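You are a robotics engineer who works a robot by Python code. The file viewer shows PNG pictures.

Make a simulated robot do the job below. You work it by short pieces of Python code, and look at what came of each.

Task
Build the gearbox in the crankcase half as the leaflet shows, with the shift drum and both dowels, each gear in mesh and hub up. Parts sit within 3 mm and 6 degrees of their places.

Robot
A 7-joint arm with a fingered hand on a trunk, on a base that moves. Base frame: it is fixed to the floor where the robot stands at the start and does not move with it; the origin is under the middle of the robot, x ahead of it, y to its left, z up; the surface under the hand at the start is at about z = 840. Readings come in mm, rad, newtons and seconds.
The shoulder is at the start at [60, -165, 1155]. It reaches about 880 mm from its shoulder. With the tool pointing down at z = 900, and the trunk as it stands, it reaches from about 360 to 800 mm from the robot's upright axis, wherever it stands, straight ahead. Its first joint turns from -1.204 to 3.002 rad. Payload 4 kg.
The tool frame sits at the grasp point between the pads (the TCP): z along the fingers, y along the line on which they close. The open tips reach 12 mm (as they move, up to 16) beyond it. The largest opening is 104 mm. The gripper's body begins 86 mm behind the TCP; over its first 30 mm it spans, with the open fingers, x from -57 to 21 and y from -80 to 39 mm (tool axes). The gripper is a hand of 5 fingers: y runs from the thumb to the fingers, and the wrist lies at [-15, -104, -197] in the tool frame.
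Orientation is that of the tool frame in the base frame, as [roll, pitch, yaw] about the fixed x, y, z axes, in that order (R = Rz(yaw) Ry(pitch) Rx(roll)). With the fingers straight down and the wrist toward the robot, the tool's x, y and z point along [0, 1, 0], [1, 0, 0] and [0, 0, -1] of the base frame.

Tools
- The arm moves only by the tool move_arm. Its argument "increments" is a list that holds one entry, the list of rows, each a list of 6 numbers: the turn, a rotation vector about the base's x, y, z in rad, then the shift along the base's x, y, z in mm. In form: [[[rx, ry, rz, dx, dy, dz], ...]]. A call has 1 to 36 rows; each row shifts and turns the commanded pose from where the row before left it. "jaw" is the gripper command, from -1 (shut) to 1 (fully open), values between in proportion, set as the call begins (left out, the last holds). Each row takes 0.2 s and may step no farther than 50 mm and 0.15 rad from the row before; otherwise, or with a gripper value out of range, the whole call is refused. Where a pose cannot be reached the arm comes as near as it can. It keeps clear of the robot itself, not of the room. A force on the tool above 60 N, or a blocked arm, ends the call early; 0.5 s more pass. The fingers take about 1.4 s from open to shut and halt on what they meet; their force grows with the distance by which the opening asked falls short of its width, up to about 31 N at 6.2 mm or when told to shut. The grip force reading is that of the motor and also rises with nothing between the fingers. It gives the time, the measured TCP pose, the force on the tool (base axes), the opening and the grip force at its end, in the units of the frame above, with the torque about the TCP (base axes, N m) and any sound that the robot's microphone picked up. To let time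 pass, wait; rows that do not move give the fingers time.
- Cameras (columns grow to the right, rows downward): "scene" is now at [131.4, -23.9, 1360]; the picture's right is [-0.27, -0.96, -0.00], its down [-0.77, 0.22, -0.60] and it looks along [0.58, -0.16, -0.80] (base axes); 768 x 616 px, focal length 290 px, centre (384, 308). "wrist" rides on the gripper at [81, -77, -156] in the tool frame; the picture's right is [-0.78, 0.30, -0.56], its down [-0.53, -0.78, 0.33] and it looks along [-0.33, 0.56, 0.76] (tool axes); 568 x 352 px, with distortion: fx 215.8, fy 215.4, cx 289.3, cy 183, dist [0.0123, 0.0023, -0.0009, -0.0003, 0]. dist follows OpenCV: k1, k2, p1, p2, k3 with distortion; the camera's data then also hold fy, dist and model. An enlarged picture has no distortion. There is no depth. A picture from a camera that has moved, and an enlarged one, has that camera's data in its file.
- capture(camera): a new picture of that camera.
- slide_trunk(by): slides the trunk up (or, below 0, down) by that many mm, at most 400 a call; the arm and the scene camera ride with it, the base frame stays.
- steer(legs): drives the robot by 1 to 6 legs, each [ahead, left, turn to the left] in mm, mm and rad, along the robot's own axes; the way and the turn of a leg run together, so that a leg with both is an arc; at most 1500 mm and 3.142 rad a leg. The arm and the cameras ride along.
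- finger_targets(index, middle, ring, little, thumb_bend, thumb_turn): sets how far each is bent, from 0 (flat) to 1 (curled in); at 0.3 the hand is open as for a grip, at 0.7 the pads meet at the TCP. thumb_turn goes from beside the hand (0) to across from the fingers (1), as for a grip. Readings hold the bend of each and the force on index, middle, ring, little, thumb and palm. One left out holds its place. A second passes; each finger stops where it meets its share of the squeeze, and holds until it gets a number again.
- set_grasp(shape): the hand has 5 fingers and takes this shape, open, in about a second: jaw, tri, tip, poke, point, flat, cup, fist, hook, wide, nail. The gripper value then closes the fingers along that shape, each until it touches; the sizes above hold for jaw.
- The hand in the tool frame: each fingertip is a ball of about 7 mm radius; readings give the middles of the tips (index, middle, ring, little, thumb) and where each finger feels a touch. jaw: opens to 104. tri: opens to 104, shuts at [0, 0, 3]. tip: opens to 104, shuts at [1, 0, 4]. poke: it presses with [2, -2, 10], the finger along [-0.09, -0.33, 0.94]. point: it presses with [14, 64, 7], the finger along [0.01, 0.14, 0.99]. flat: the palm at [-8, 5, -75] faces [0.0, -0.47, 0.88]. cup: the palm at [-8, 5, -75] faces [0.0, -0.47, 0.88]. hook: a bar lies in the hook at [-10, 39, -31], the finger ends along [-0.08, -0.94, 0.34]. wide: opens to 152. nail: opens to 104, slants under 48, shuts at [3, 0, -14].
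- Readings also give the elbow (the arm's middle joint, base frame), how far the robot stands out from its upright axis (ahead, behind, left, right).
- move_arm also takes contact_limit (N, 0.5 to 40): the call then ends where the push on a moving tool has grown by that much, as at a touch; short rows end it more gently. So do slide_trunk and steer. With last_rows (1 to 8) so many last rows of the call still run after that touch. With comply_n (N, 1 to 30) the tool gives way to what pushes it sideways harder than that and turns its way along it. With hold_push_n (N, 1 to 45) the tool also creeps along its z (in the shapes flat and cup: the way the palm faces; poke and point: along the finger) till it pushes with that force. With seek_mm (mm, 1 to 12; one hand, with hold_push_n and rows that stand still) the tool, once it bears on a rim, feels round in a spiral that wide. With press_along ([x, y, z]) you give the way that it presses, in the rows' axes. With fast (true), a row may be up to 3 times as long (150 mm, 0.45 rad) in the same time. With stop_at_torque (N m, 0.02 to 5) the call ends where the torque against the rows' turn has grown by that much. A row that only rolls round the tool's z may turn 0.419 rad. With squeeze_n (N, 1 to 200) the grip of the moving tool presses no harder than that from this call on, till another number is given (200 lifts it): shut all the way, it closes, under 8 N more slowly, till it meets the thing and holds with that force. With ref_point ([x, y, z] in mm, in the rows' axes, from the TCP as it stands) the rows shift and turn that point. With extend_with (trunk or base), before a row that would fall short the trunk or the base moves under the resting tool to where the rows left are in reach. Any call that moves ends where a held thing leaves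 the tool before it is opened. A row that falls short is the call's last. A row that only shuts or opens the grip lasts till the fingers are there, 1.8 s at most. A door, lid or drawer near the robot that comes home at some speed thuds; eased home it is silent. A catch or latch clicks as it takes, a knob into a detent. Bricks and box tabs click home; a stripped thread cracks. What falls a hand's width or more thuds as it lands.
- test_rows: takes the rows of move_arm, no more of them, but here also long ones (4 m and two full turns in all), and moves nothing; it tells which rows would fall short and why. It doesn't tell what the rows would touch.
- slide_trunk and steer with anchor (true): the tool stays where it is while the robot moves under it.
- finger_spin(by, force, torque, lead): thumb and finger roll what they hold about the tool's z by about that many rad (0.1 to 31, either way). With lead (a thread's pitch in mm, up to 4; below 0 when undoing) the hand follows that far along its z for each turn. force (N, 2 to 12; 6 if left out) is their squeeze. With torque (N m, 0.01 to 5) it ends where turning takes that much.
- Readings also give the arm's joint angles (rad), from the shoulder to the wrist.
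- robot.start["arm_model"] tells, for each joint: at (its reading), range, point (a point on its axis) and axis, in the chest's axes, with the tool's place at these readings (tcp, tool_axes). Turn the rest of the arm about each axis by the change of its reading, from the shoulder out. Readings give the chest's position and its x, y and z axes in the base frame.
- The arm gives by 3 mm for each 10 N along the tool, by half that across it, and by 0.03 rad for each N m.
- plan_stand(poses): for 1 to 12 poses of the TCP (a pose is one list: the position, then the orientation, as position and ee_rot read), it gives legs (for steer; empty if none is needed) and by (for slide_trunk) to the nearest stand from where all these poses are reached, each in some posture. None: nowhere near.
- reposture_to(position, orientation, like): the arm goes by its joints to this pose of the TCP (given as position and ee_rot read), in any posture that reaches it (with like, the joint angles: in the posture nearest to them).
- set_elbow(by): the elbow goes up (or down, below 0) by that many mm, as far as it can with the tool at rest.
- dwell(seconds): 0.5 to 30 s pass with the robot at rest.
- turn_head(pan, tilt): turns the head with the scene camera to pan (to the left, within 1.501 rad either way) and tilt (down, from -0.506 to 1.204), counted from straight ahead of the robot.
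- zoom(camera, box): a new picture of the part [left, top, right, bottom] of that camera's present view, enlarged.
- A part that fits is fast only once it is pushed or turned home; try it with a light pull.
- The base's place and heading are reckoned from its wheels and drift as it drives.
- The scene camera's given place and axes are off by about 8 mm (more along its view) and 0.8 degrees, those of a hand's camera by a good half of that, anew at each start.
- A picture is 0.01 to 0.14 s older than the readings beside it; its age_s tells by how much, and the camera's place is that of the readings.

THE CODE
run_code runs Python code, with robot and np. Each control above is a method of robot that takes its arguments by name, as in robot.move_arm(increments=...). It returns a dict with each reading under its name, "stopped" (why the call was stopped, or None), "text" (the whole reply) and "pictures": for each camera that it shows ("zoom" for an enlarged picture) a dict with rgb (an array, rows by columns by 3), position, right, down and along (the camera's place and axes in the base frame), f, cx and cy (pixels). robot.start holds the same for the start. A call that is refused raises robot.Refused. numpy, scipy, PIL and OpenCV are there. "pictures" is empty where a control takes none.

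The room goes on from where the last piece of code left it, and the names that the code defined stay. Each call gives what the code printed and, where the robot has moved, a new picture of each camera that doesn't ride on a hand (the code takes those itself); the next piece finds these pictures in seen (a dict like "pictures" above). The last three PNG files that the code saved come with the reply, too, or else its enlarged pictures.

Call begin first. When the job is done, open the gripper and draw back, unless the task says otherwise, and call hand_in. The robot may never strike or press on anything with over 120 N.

Request:
begin()

```text
The code runs in /workdir/runs/start0.
time: 0.0
position: [518.1, 57.5, 1244.3]
ee_rot: [-3.14, -0.002, 1.571]
ft_force: [0.4, -0.2, -0.4]
ft_torque: [0.0, -0.01, 0.03]
grip_width: 103.8
gripper_force: 0.1
shape: jaw
bend: [0.3, 0.3, 0.3, 0.3, 0.3, 0.97]
finger forces: [0.1, 0.0, 0.0, 0.1, 0.0, 0.0]
fingertips: [[6.4, 58.2, 3.3], [-11.5, 58.8, 3.8], [-27.6, 59.6, 0.1], [-42.6, 57.1, -18.6], [0.0, -59.0, 2.3]]
joint angles: [2.086, 0.297, -1.339, 1.552, -1.703, 1.759, -1.915]
elbow: [348.8, -247.0, 1322.1]
trunk travel left (down, up): [-650.0, 260.0]
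robot x, y, heading: [0.4, 2.3, -0.002]
stands out: [595.0, 240.0, 240.0, 317.0]
chest position: [3.0, -1.0, 1154.6]
chest axes: [[1.0, 0.0, -0.0027], [0.0, 1.0, 0.0013], [0.0027, -0.0013, 1.0]]
head pan, tilt: [-0.278, 0.92]
at 0 s; pictures: scene
```

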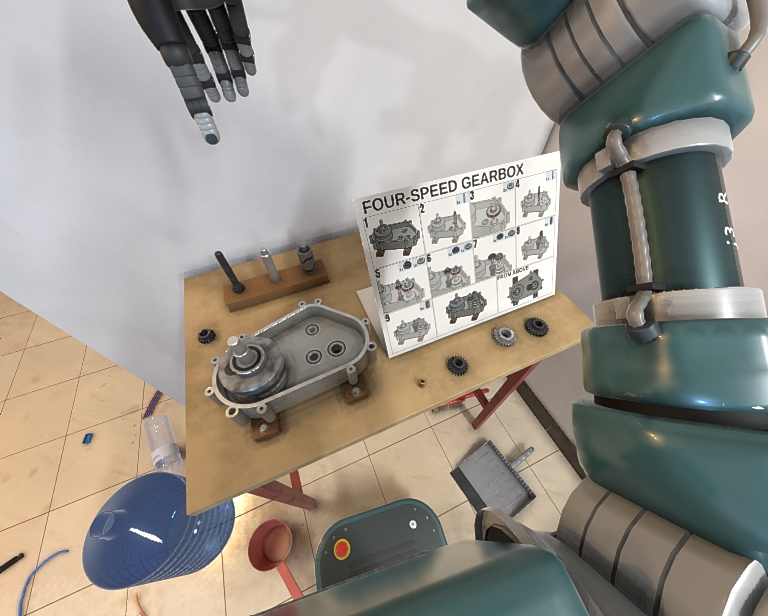

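```python
from PIL import Image
import numpy as np, cv2
print(robot.start.keys())
print(robot.start['arm_model'])
def save(p,name):
    Image.fromarray(p['rgb']).save(name)
z=robot.zoom(camera='scene',box=[345,140,575,370])
print(z.keys()); p=z['pictures']['zoom']; print({k:v for k,v in p.items() if k!='rgb'},p['rgb'].shape)
save(p,'a.png')
z=robot.zoom(camera='scene',box=[180,230,400,450]); save(z['pictures']['zoom'],'b.png')
z=robot.capture(camera='wrist'); save(z['pictures']['wrist'],'c.png');print({k:v for k,v in z['pictures']['wrist'].items() if k!='rgb'})
```

```text
dict_keys(['stopped', 'text', 'time', 'position', 'ee_rot', 'ft_force', 'ft_torque', 'grip_width', 'gripper_force', 'shape', 'bend', 'finger forces', 'fingertips', 'joint angles', 'elbow', 'trunk travel left (down, up)', 'robot x, y, heading', 'stands out', 'chest position', 'chest axes', 'head pan, tilt', 'pictures', 'arm_model'])
{'at': [2.08567, 0.29758, -1.33954, 1.55125, -1.70292, 1.75947, -1.91463], 'range': [[-1.15192, 2.96706], [-0.40143, 2.56563], [-2.56563, 2.56563], [0.03491, 2.51327], [-2.86234, 2.86234], [-2.00713, 2.00713], [-3.00197, 3.00197]], 'point': [[56.9, -93.5, 0.2], [56.9, -163.5, 0.3], [141.6, -193.3, 48.6], [342.0, -244.3, 168.0], [374.0, -155.8, 213.0], [406.8, 45.5, 288.8], [440.1, 45.4, 245.0]], 'axis': [[0.0, -1.0, 0.0013], [0.4948, -0.0012, -0.869], [0.8308, -0.2926, 0.4734], [-0.54, -0.2181, 0.8129], [0.1507, 0.9252, 0.3484], [-0.7497, 0.3367, -0.5698], [0.6047, -0.0014, -0.7964]], 'slides': [False, False, False, False, False, False, False], 'tcp': [512.0, 60.2, 92.0], 'tool_axes': [[0.0006, 1.0, -0.0014], [1.0, -0.0006, 0.0036], [0.0036, -0.0014, -1.0]]}
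dict_keys(['stopped', 'text', '2.68 times; it has an f, cx and cy of its own', 'pictures'])
{'position': array([ 131.4,  -23.9, 1360. ]), 'right': array([-2.733e-01, -9.619e-01, -5.000e-04]), 'down': array([-0.7664,  0.2181, -0.6042]), 'along': array([ 0.5813, -0.1647, -0.7968]), 'f': 777.3, 'cx': 180.5, 'cy': 449.9, 'age_s': 0.043} (616, 768, 3)
{'position': array([ 442.4,  137.6, 1401.1]), 'right': array([ 0.2968, -0.7776,  0.5543]), 'down': array([-0.7788, -0.5331, -0.3308]), 'along': array([ 0.5527, -0.3335, -0.7637]), 'f': 215.8, 'cx': 289.3, 'cy': 183.0, 'fy': 215.4, 'dist': array([ 0.0123,  0.0023, -0.0009, -0.0003,  0.    ]), 'model': 'radial', 'age_s': 0.018}
at 0 s; pictures: a.png, b.png, c.png
```

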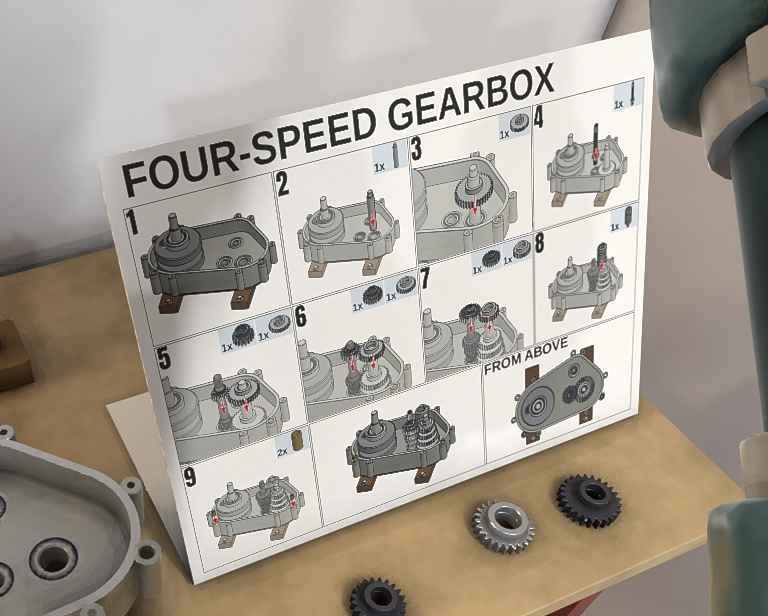

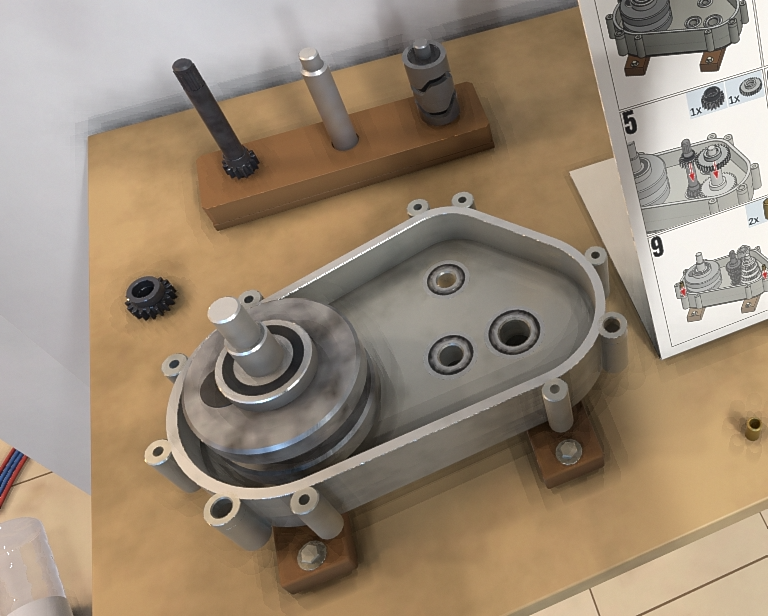

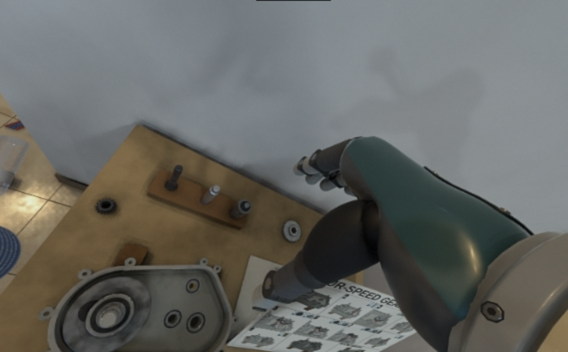

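```python
def zm(box,name,cam='scene'):
    z=robot.zoom(camera=cam,box=box); p=z['pictures']['zoom']; save(p,name); return p
zm([355,185,475,281],'a.png');zm([455,160,575,256],'b.png');zm([365,245,485,341],'c.png')
```

```text
at 0 s; pictures: a.png, b.png, c.png
```

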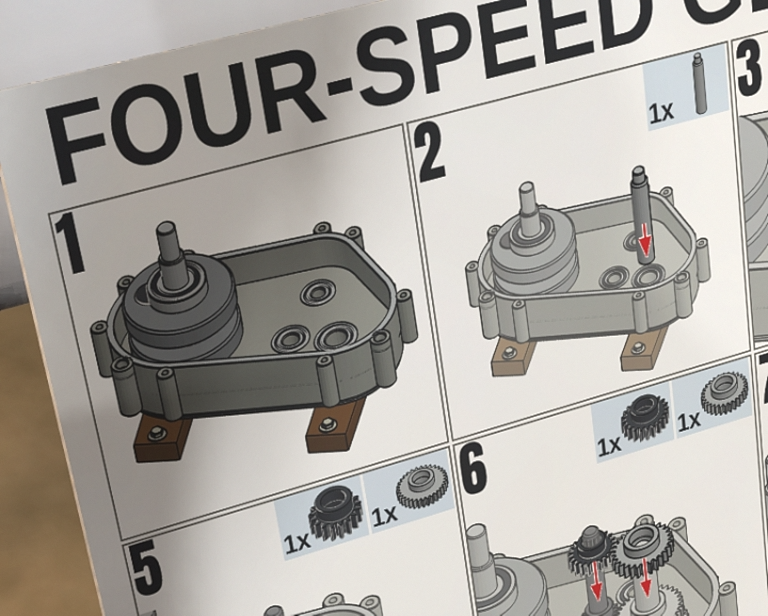

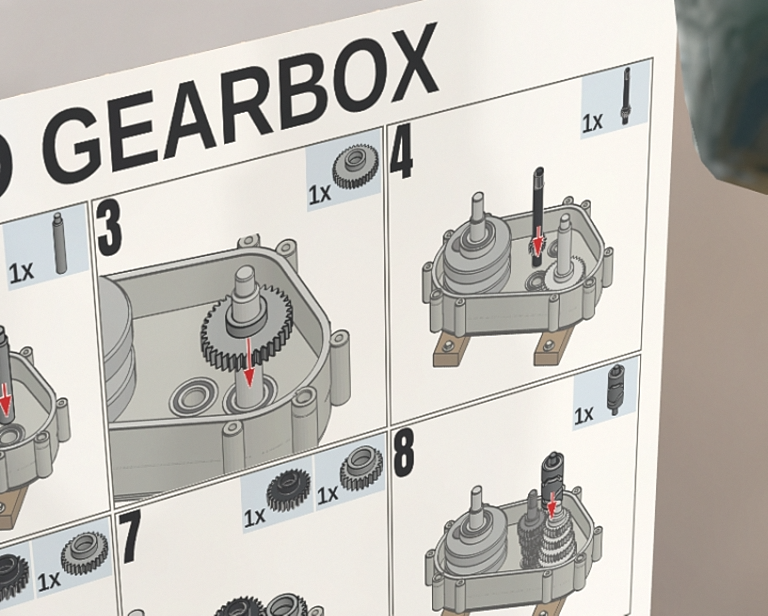

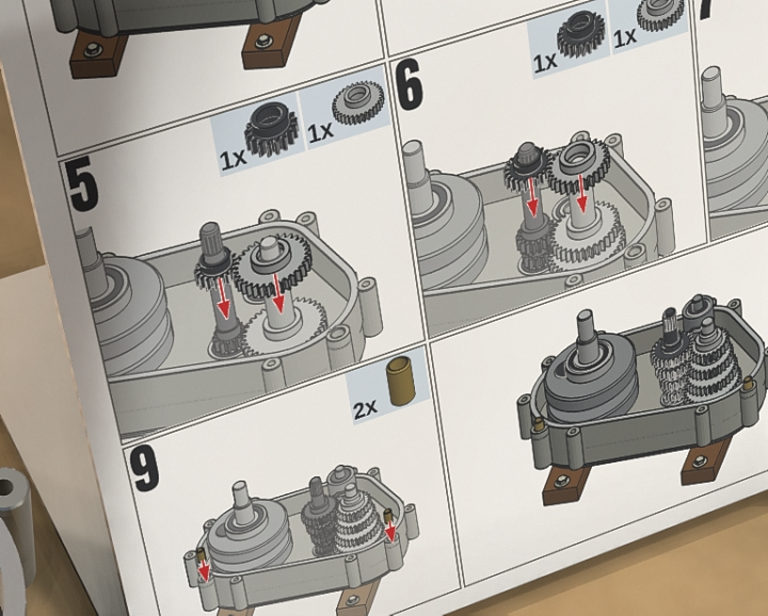

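```python
zm([455,220,575,316],'a.png');zm([380,280,500,376],'b.png');zm([400,290,570,410],'c.png')
```

```text
at 0 s; pictures: a.png, b.png, c.png
```

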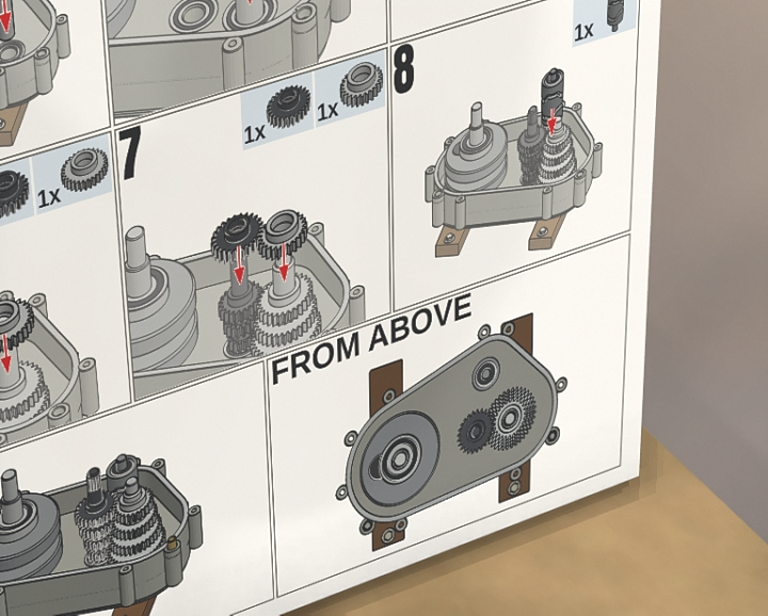

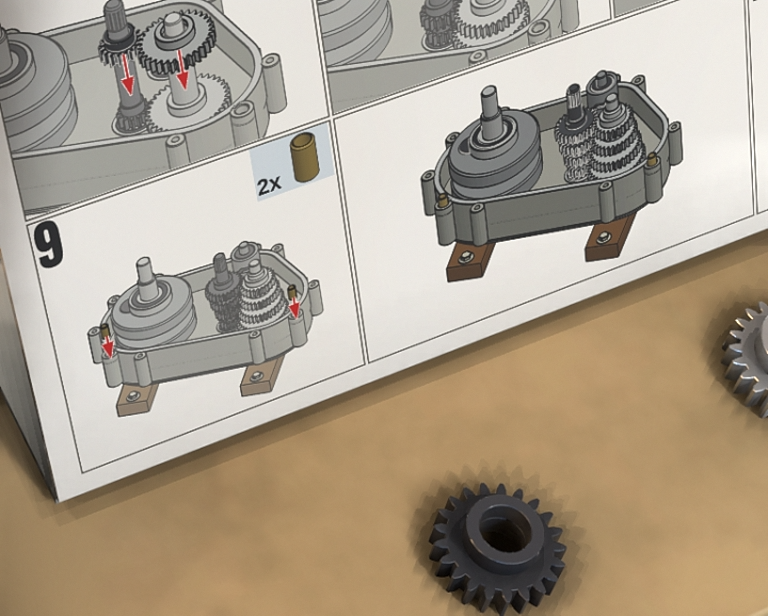

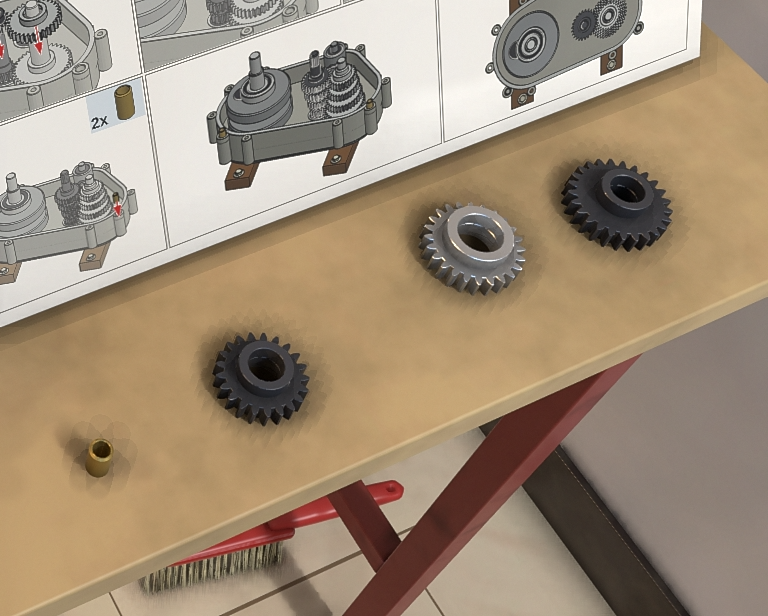

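```python
import time
from scipy.spatial.transform import Rotation as Rot
np.set_printoptions(precision=2,suppress=True,linewidth=150)
def ray(p,u,v):
    if 'dist' in p and p.get('dist') is not None:
        K=np.array([[p['f'],0,p['cx']],[0,p.get('fy',p['f']),p['cy']],[0,0,1.]])
        x,y=cv2.undistortPoints(np.array([[[u,v]]],float),K,np.array(p['dist'],float))[0,0]
    else:
        x=(u-p['cx'])/p['f'];y=(v-p['cy'])/p['f']
    d=np.array(p['along'])+x*np.array(p['right'])+y*np.array(p['down'])
    return np.array(p['position'],float),d/np.linalg.norm(d)
def onz(p,u,v,z):
    o,d=ray(p,u,v); return o+d*(z-o[2])/d[2]
def proj(p,X):
    X=np.atleast_2d(X)-p['position']
    x=X@p['right']/(X@p['along']);y=X@p['down']/(X@p['along'])
    if 'dist' in p and p.get('dist') is not None:
        k1,k2,p1,p2,k3=p['dist'];r2=x*x+y*y;c=1+k1*r2+k2*r2*r2
        x,y=x*c+2*p1*x*y+p2*(r2+2*x*x),y*c+p1*(r2+2*y*y)+2*p2*x*y
    return np.stack([p['f']*x+p['cx'],p.get('fy',p['f'])*y+p['cy']],-1).squeeze()
def tri(obs):
    A=np.zeros((3,3));b=np.zeros(3)
    rs=[ray(*o) for o in obs]
    for o,d in rs:
        M=np.eye(3)-np.outer(d,d);A+=M;b+=M@o
    X=np.linalg.solve(A,b)
    return X,[round(float(np.linalg.norm(np.cross(X-o,d))),2) for o,d in rs]
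S0=robot.start['pictures']['scene']
for n,(u,v) in dict(dk1=(207,337),dk2=(457,366),sv4=(505,337),dk3=(536,327),dowel=(422,384),tabFL=(188,515),tabBL=(184,272),tabFR=(594,322),leafL=(389,358),leafR=(555,293),h_in=(313,357),h_out=(336,348),h_drum=(312,330)).items():
    print(n,onz(S0,u,v,845))
W0=robot.capture(camera='wrist')['pictures']['wrist']
for n,(u,v) in dict(dk1=(106,206),sv=(292,231),tabBL=(138,124)).items(): print(n,onz(W0,u,v,845))
zm([20,110,340,352],'a.png','wrist')
```

```text
dk1 [534.93 242.82 845.  ]
dk2 [ 333.08 -227.66  845.  ]
sv4 [ 366.11 -350.64  845.  ]
dk3 [ 370.23 -426.63  845.  ]
dowel [ 317.32 -149.83  845.  ]
tabFL [223.38 244.85 845.  ]
tabBL [748.63 312.41 845.  ]
tabFR [ 347.39 -553.82  845.  ]
leafL [ 385.52 -106.04  845.  ]
leafR [ 440.64 -523.37  845.  ]
h_in [428.68  37.68 845.  ]
h_out [436.23  -9.58 845.  ]
h_drum [492.68  31.41 845.  ]
dk1 [539.32 253.41 845.  ]
sv [ 698.78 -171.79  845.  ]
tabBL [735.1  322.13 845.  ]
at 0 s; pictures: a.png
```

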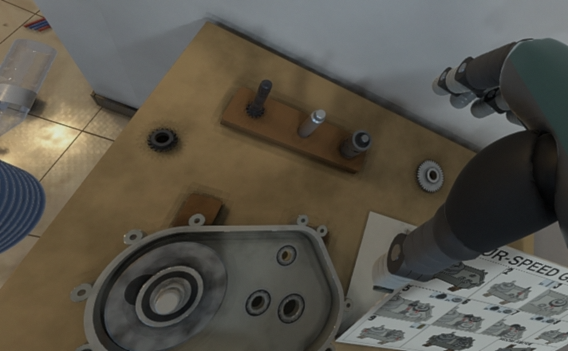

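```python
st={'r':robot.start}
def upd(r):
    if 'position' in r: st['r']=r
    return r
def P(): return np.array(st['r']['position'],float)
def RR(): return Rot.from_euler('xyz',st['r']['ee_rot']).as_matrix()
R0=np.array([[0,1,0],[1,0,0],[0,0,-1.]]).T
def Rz(a): return Rot.from_euler('z',a,degrees=True).as_matrix()
def Ry(a): return Rot.from_euler('y',a,degrees=True).as_matrix()
def Rx(a): return Rot.from_euler('x',a,degrees=True).as_matrix()
def brief(r=None):
    r=r or st['r']
    ks=['time','position','ee_rot','ft_force','ft_torque','grip_width','gripper_force','finger forces']
    print('stopped:',r.get('stopped'),'|',' '.join(f"{k}={r[k]}" for k in ks if k in r))
def rows_to(p,R=None,step=40,astep=0.12,p0=None,Rs=None,nmin=1):
    p0=P() if p0 is None else p0; Rs=RR() if Rs is None else Rs
    d=np.array(p,float)-p0
    rv=np.zeros(3) if R is None else Rot.from_matrix(R@Rs.T).as_rotvec()
    n=int(max(nmin,np.ceil(np.linalg.norm(d)/step),np.ceil(np.linalg.norm(rv)/astep)))
    return [[float(x) for x in list(rv/n)+list(d/n)] for _ in range(n)]
def mv(rows,**kw):
    r=None
    for i in range(0,len(rows),36):
        r=upd(robot.move_arm(increments=[rows[i:i+36]],**kw))
        if r['stopped']: print('STOP',r['stopped']);break
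    return r
def goto(p,R=None,step=40,astep=0.12,**kw):
    return mv(rows_to(p,R,step,astep),**kw)
def test(p,R=None):
    rows=rows_to(p,R)
    return robot.test_rows(increments=[rows[:36]])['text']
def cap(cam='wrist',name=None):
    p=robot.capture(camera=cam)['pictures'][cam]
    if name: save(p,name)
    return p
print(test([600,-200,1260],R0))
```

```text
every row is in reach
fingertips at the last pose, as now bent (base frame): [[657.0, -194.0, 1257.0], [658.0, -211.0, 1256.0], [658.0, -228.0, 1260.0], [656.0, -242.0, 1279.0], [540.0, -199.0, 1258.0]]
at 0 s; pictures: scene
```

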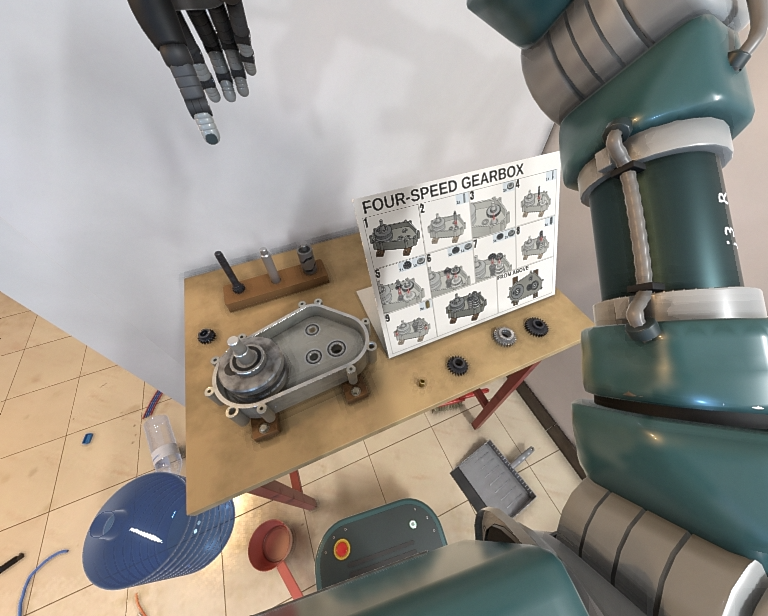

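```python
for u,v in [(527,385),(575,465),(160,390),(20,302)]: print(onz(S0,u,v,0))
a=onz(S0,389,358,840);b=onz(S0,555,293,840);e=(b-a)/np.linalg.norm(b-a);print(a,b,e,np.linalg.norm(b-a))
for (u,v),q in [((353,197),a),((560,152),b)]:
    o,d=ray(S0,u,v);t=((q-o)@e)/(d@e);print(o+t*d)
print(onz(S0,356,291,840))
r=goto([600,-150,1270],R0);brief();print(r['elbow'])
W1=cap('wrist','a.png')
```

```text
[ 476.99 -849.      0.  ]
[ 115.42 -846.43    0.  ]
[940.95 875.23   0.  ]
[1762.59 1776.25    0.  ]
[ 387.99 -106.84  840.  ] [ 443.64 -528.22  840.  ] [ 0.13 -0.99  0.  ] 425.0394411691557
[ 530.21  -88.06 1110.36]
[ 594.63 -508.28 1095.61]
[577.1  -81.73 840.  ]
stopped: None | time=2.4 position=[600.3, -150.3, 1270.4] ee_rot=[-3.14, -0.002, 1.571] ft_force=[0.6, -0.2, -0.2] ft_torque=[0.0, 0.01, -0.01] grip_width=103.8 gripper_force=0.1 finger forces=[0.0, 0.0, 0.0, 0.0, 0.0, 0.0]
[311.7, -354.2, 1291.0]
at 2 s; pictures: scene, a.png
```

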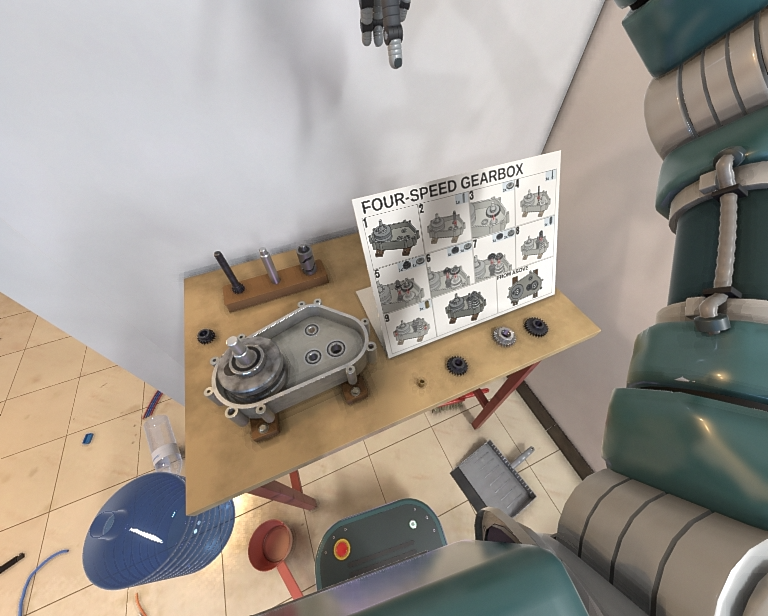

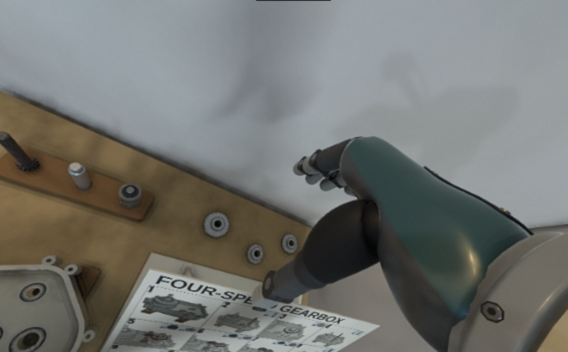

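```python
r=goto([690,-200,1270],Ry(15)@R0);brief();print(r['elbow'])
W2=cap('wrist','a.png')
zm([100,100,380,274],'b.png','wrist')
```

```text
stopped: None | time=4.2 position=[681.7, -192.7, 1268.1] ee_rot=[-2.909, 0.0, 1.571] ft_force=[0.5, -0.1, 0.3] ft_torque=[0.02, -0.01, -0.01] grip_width=103.6 gripper_force=0.0 finger forces=[0.0, 0.0, 0.1, 0.1, 0.0, 0.1]
[347.0, -236.1, 1322.0]
at 4 s; pictures: scene, a.png, b.png
```

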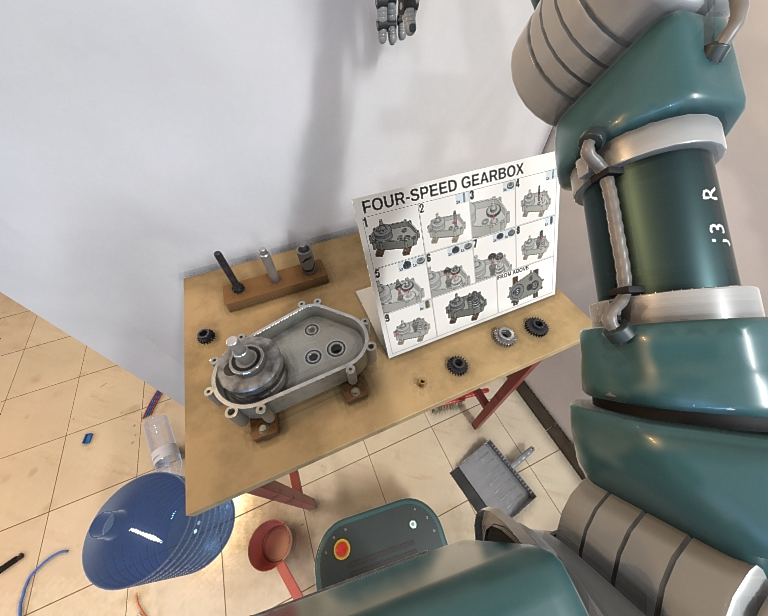

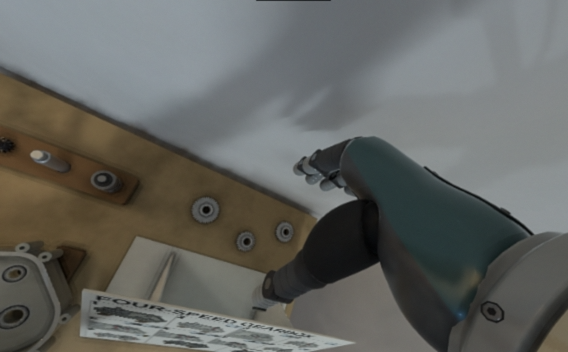

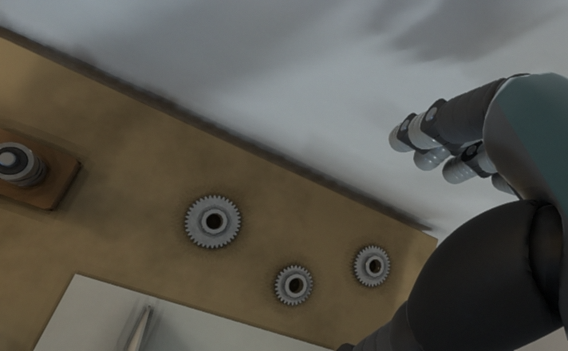

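```python
for n,(u,v) in dict(A=(205,210),B=(245,241),C=(284,231),back1=(0,70),back2=(316,219),pl=(136,236)).items(): print(n,onz(W2,u,v,850))
print(test([640,-330,1250],Rz(-35)@Ry(10)@R0))
r=goto([640,-330,1250],Rz(-35)@Ry(10)@R0);brief();print(r['elbow'])
W3=cap('wrist','a.png')
zm([40,100,320,274],'b.png','wrist')
```

```text
A [ 696.7 -167.4  850. ]
B [ 675.1  -300.38  850.  ]
C [ 751.89 -393.99  850.  ]
back1 [745.7  280.79 850.  ]
back2 [ 838.68 -480.82  850.  ]
pl [579.52 -73.96 850.  ]
every row is in reach
fingertips at the last pose, as now bent (base frame): [[688.0, -360.0, 1239.0], [679.0, -374.0, 1238.0], [670.0, -389.0, 1242.0], [663.0, -402.0, 1261.0], [591.0, -299.0, 1260.0]]
stopped: None | time=6.4 position=[639.3, -332.7, 1252.4] ee_rot=[-2.964, 0.003, 0.958] ft_force=[0.6, 0.5, 0.2] ft_torque=[0.01, 0.04, 0.0] grip_width=103.6 gripper_force=0.0 finger forces=[0.0, 0.0, 0.0, 0.1, 0.0, 0.1]
[299.1, -353.0, 1310.6]
at 6 s; pictures: scene, a.png, b.png
```

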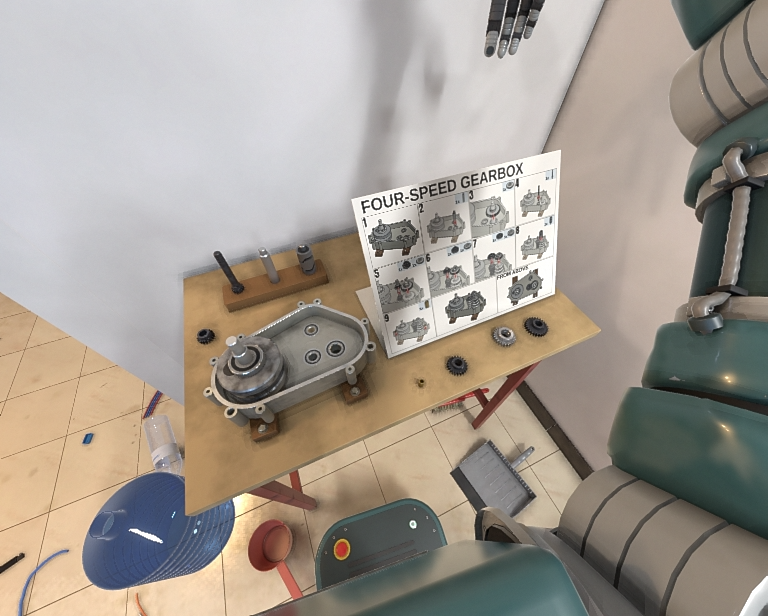

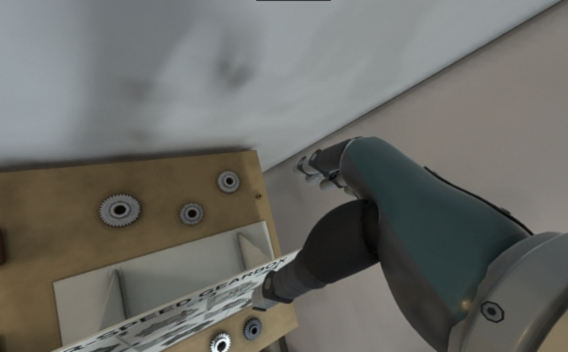

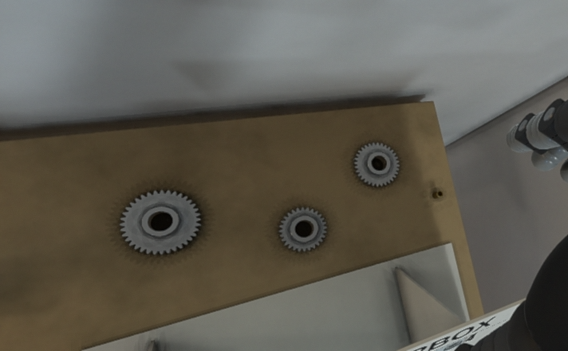

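```python
print(onz(W3,259,196,848))
def mosaic(cam,box,s):
    # undistorted enlarged picture of box at about s times, pasted from tiles
    W,H=(568,352) if cam=='wrist' else (768,616)
    tw,th=W/s,H/s
    l,t,r,b=box
    nx=max(1,int(np.ceil((r-l-tw)/(tw*0.92)-1e-6))+1);ny=max(1,int(np.ceil((b-t-th)/(th*0.92)-1e-6))+1)
    xs=np.linspace(l,r-tw,nx) if nx>1 else [(l+r-tw)/2]; ys=np.linspace(t,b-th,ny) if ny>1 else [(t+b-th)/2]
    T=[]
    for y in ys:
        for x in xs:
            x0=min(max(x,0),W-tw);y0=min(max(y,0),H-th)
            T.append(robot.zoom(camera=cam,box=[float(x0),float(y0),float(x0+tw),float(y0+th)])['pictures']['zoom'])
    if len(T)==1: out=dict(T[0])
    else:
        f=T[0]['f']
        x0=min(-q['cx']*f/q['f'] for q in T);x1=max((W-q['cx'])*f/q['f'] for q in T)
        y0=min(-q['cy']*f/q['f'] for q in T);y1=max((H-q['cy'])*f/q['f'] for q in T)
        w,h=int(x1-x0),int(y1-y0);acc=np.zeros((h,w,3),np.float32);wt=np.zeros((h,w),np.float32)
        m=np.minimum.outer(np.minimum(np.arange(H),np.arange(H)[::-1]),np.minimum(np.arange(W),np.arange(W)[::-1])).astype(np.float32)+0.01
        m=np.minimum(m,12)
        for q in T:
            k=f/q['f'];M=np.array([[k,0,-x0-k*q['cx']],[0,k,-y0-k*q['cy']]])
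            a=cv2.warpAffine(q['rgb'].astype(np.float32),M,(w,h),flags=cv2.INTER_CUBIC,borderMode=cv2.BORDER_REPLICATE);mm=cv2.warpAffine(m,M,(w,h))
            acc+=a*mm[...,None];wt+=mm
        out=dict(T[0]);out.update(rgb=np.clip(acc/np.maximum(wt,1e-6)[...,None],0,255).astype(np.uint8),cx=-x0,cy=-y0,f=f)
    out['cam']=cam;out['tcp']=P();out['R']=RR();out['state']={k:v for k,v in st['r'].items() if k not in('pictures','text')}
    return out
goto([560,-100,1270],R0)
goto([480,130,1150],Ry(10)@R0);brief();print(st['r']['joint angles'])
t=time.time();M=mosaic('wrist',[0,0,400,352],2);print(time.time()-t,M['rgb'].shape,{k:M[k] for k in M if k not in('rgb','state')});save(M,'a.png')
CAL=[M]
```

```text
[ 707.62 -478.17  848.  ]
stopped: None | time=10.9 position=[482.5, 129.0, 1149.7] ee_rot=[-2.964, 0.002, 1.571] ft_force=[0.7, 0.0, 0.7] ft_torque=[0.0, 0.02, 0.0] grip_width=103.6 gripper_force=0.0 finger forces=[0.0, 0.1, 0.0, 0.0, 0.0, 0.0]
[2.084, 0.154, -1.545, 1.574, -1.531, 1.606, -1.723]
5.434093952178955 (703, 798, 3) {'position': array([ 434.7,  211.1, 1317. ]), 'right': array([ 0.39, -0.77,  0.5 ]), 'down': array([-0.82, -0.54, -0.19]), 'along': array([ 0.41, -0.34, -0.85]), 'f': 434.0, 'cx': 574.1657766426747, 'cy': 364.0966405890474, 'age_s': 0.022, 'cam': 'wrist', 'tcp': array([ 482.5,  129. , 1149.7]), 'R': array([[-0.  ,  0.98, -0.18],
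       [ 1.  , -0.  , -0.  ],
       [-0.  , -0.18, -0.98]])}
at 11 s; pictures: scene, a.png
```

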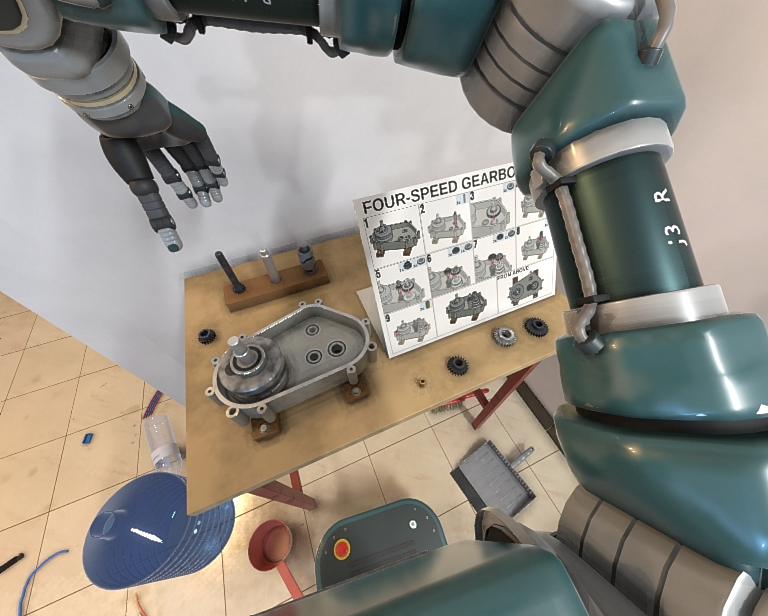

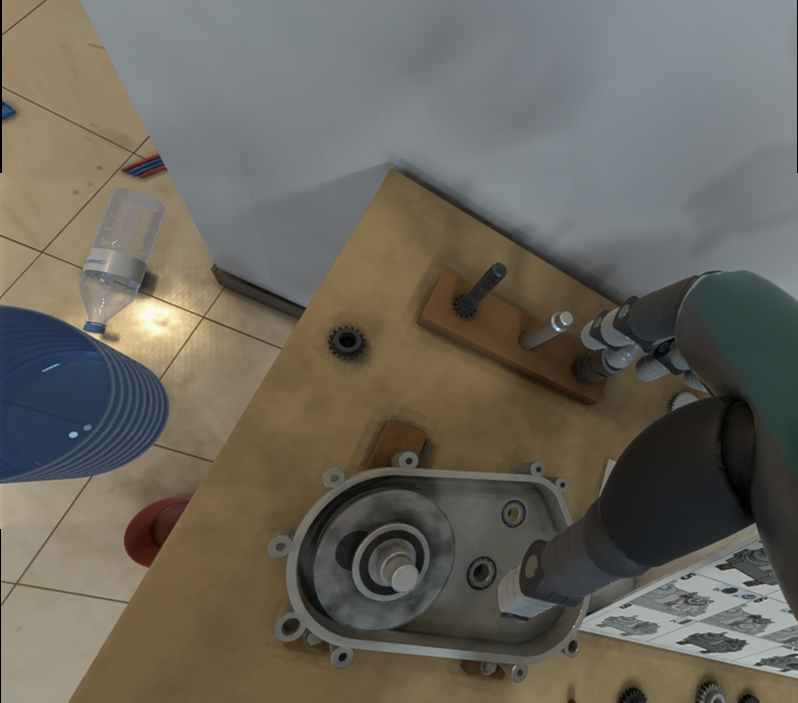

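```python
import pickle
CAMP=np.array([81,-77,-156.])
q=CAL[0];Rt=q['R'];CAMP=Rt.T@(q['position']-q['tcp']);CAMR=Rt.T@np.stack([q['right'],q['down'],q['along']],1);print(CAMP,CAMR)
def look_pose(T,R,dist,uv=(200,150)):
    d=np.array([(uv[0]-289.3)/215.8,(uv[1]-183)/215.4,1]);d/=np.linalg.norm(d)
    return np.array(T)-R@(CAMR@d)*dist-R@CAMP
Tc=[430,40,890]
poses=[]
for yaw,pit,dist,uv in [(0,10,370,(190,200)),(-30,5,380,(170,220)),(30,10,400,(200,170)),(60,10,400,(170,200)),(0,-5,400,(200,170)),(-55,0,390,(170,230)),(15,25,400,(230,120))]:
    R=Rz(yaw)@Ry(pit)@R0;p=look_pose(Tc,R,dist,uv);poses.append((p,R))
    print(yaw,pit,p,'wrist',p+R@[-15,-104,-197],'fing',p+R@[-40,60,0],robot.test_rows(increments=[rows_to(p,R)])['text'].split('\n')[0])
```

```text
[  81.77  -76.62 -156.39] [[-0.78 -0.54 -0.33]
 [ 0.3  -0.78  0.56]
 [-0.56  0.33  0.76]]
0 10 [ 420.36  -35.19 1088.04] wrist [ 352.15  -50.19 1300.11] fing [ 479.45  -75.19 1077.62] every row is in reach
-30 5 [ 397.18  -36.45 1103.81] wrist [ 314.83   -6.22 1309.12] fing [ 428.95 -100.97 1098.58] every row is in reach
30 10 [ 418.62  -69.06 1106.41] wrist [ 367.05 -116.16 1318.47] fing [ 489.8   -74.16 1095.99] every row is in reach
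60 10 [ 516.87   -9.58 1119.38] wrist [ 495.75  -76.15 1331.45] fing [ 581.05   21.59 1108.96] would fall short: row 9 (row 9: joint 7 at its end (1 is at the shoulder); short by 4.0 mm and 0.035 rad; another posture of the arm reaches the last pose; with extend_with the robot looks for a place from which the rows are in reach)
0 -5 [ 311.8   -48.76 1082.37] wrist [ 191.03  -63.76 1269.56] fing [ 371.57  -88.76 1087.6 ] would fall short: row 7 (row 7: joint 4 at its end (1 is at the shoulder); short by 37.0 mm and 0.035 rad; the last pose is in reach with the trunk moved by -100.0 mm; with extend_with the robot looks for a place from which the rows are in reach)
-55 0 [ 370.03   -3.89 1116.23] wrist [ 298.09   72.7  1313.23] fing [ 371.68  -75.98 1116.23] every row is in reach
15 25 [ 353.16  -78.82 1100.71] wrist [ 346.41  -96.15 1323.21] fing [ 416.03 -103.38 1075.35] every row is in reach
at 11 s; pictures: scene
```

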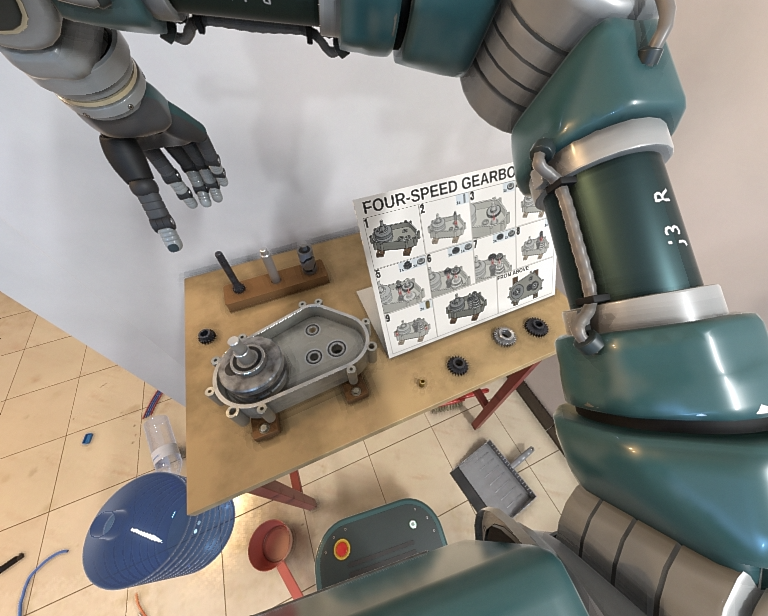

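```python
AM=robot.start['arm_model'];Q0=np.array(AM['at']);JP=np.array(AM['point']);JA=np.array(AM['axis']);JA/=np.linalg.norm(JA,axis=1)[:,None];QR=np.array(AM['range'])
T0=np.array(AM['tcp']);TA0=np.array(AM['tool_axes']).T
def rodr(a,t):
    K=np.array([[0,-a[2],a[1]],[a[2],0,-a[0]],[-a[1],a[0],0]]);return np.eye(3)+np.sin(t)*K+(1-np.cos(t))*K@K
def chest(r=None):
    r=r or st['r'];return np.array(r['chest position']),np.array(r['chest axes']).T
def fk(q,ch=None):
    c,C=ch or chest();R=np.eye(3);t=np.zeros(3);pts=[];axs=[]
    for i in range(7):
        pts.append(R@JP[i]+t);axs.append(R@JA[i])
        Ri=rodr(JA[i],q[i]-Q0[i]);t=R@(JP[i]-Ri@JP[i])+t;R=R@Ri
    return c+C@(R@T0+t),C@R@TA0,np.array(pts)@C.T+c,np.array(axs)@C.T
p,R,pts,_=fk(st['r']['joint angles']);print(p,P(),Rot.from_matrix(R@RR().T).as_rotvec(),pts,st['r']['elbow'])
# obstacles
LA=np.array([388,-107,840.]);LB=np.array([444,-528,840.]);LC=np.array([595,-508,1105.]);LD=np.array([533,-86,1110.])
def d_leaf(X):
    e=(LB-LA);le=np.linalg.norm(e);e=e/le;g=LD-LA;g=g-(g@e)*e;lg=np.linalg.norm(g);g=g/lg
    a=np.clip((X-LA)@e,0,le);b=np.clip((X-LA)@g,0,lg)
    return np.linalg.norm(X-(LA+a[...,None]*e+b[...,None]*g),axis=-1)
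WA=np.array([748,290,0.]);WN=np.array([-0.991,-0.132,0])
def d_wall(X): return (X-WA)@WN
HS=np.array([[6,35,0,10],[-28,35,0,10],[-43,35,-19,10],[0,-35,0,12],[8,55,-35,14],[-42,50,-45,14],[-15,55,-40,14],[5,30,-75,20],[-40,25,-80,20],[0,-45,-40,18],[0,-45,-80,25],[-15,-20,-105,38],[-15,-55,-135,42],[-15,-80,-165,45],[81,-77,-156,28],[45,-77,-156,25]],float)
def spheres(p,R,pts=None):
    S=[np.c_[p+HS[:,:3]@R.T,HS[:,3]]]
    if pts is None: S.append([list(p+R@[-15,-104,-197])+[55]])
    else:
        for a,b,r1,r2,n in [(pts[1],pts[3],60,60,5),(pts[3],pts[5],65,55,7)]:
            for t in np.linspace(0,1,n): S.append([list(a+(b-a)*t)+[r1+(r2-r1)*t]])
    return np.vstack(S)
def clear(p,R,pts=None):
    S=spheres(np.array(p,float),R,pts);return float((d_leaf(S[:,:3])-S[:,3]).min()),float((d_wall(S[:,:3])-S[:,3]).min())
print(clear(p,R,pts))
poses=[]
for yaw,pit,dist,uv in [(0,10,420,(220,200)),(-30,5,410,(210,220)),(25,10,440,(230,150)),(48,10,450,(200,170)),(-55,0,400,(200,230)),(-15,20,420,(240,180))]:
    R=Rz(yaw)@Ry(pit)@R0;p=look_pose(Tc,R,dist,uv);poses.append((p,R))
    print(yaw,pit,p,clear(p,R),robot.test_rows(increments=[rows_to(p,R)])['text'].split('\n')[0])
```

```text
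[ 479.18  130.86 1151.41] [ 482.5  129.  1149.7] [-0. -0.  0.] [[  60.2   -94.2  1156.46]
 [  60.2  -164.2  1156.49]
 [ 147.97 -179.79 1205.99]
 [ 355.25 -196.49 1323.34]
 [ 384.57  -98.3  1342.85]
 [ 410.27  116.75 1363.7 ]
 [ 435.34  116.53 1314.72]] [353.9, -196.3, 1322.9]
(174.54792299264597, 212.66775114405758)
0 10 [ 387.88    9.07 1129.65] (103.68224646410242, 319.2056147167934) every row is in reach
-30 5 [ 396.4    26.94 1124.94] (114.69865067814752, 318.459744518805) every row is in reach
25 10 [ 335.66  -76.05 1122.55] (121.64414919960245, 375.951242207461) every row is in reach
48 10 [ 444.11  -78.29 1154.37] (51.4697957097199, 265.1204664342163) every row is in reach
-55 0 [ 390.51   36.03 1119.02] (126.6416819398759, 323.3478133783752) every row is in reach
-15 20 [ 376.22   33.21 1126.61] (117.7077266416608, 326.50631390101057) every row is in reach
at 11 s; pictures: scene
```

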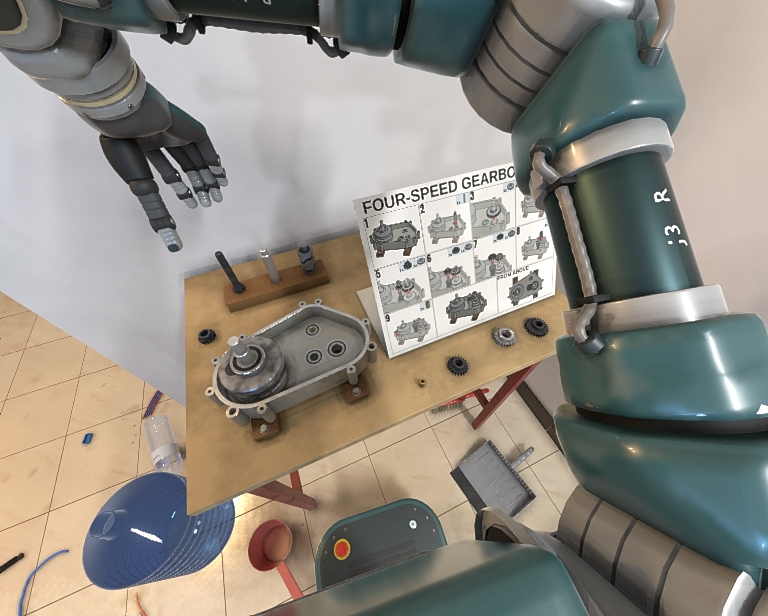

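```python
def settle():
    return upd(robot.dwell(seconds=0.5))
for i in [0,2,3]:
    p,R=poses[i];goto(p,R);settle();print(P()-p,Rot.from_matrix(RR()@R.T).as_rotvec()*1000)
    M=mosaic('wrist',[60,60,400,352],3);CAL.append(M);save(M,f'c{len(CAL)-1}.png');print(M['rgb'].shape)
```

```text
[-2.28 -2.07  0.95] [-2.    3.06  0.2 ]
(873, 1016, 3)
[-1.46  0.95 -1.25] [ 5.22 -4.12 -2.14]
(873, 1016, 3)
[0.89 0.59 0.83] [-4.36  1.22  3.44]
(873, 1016, 3)
at 17 s; pictures: scene, c1.png, c2.png, c3.png
```

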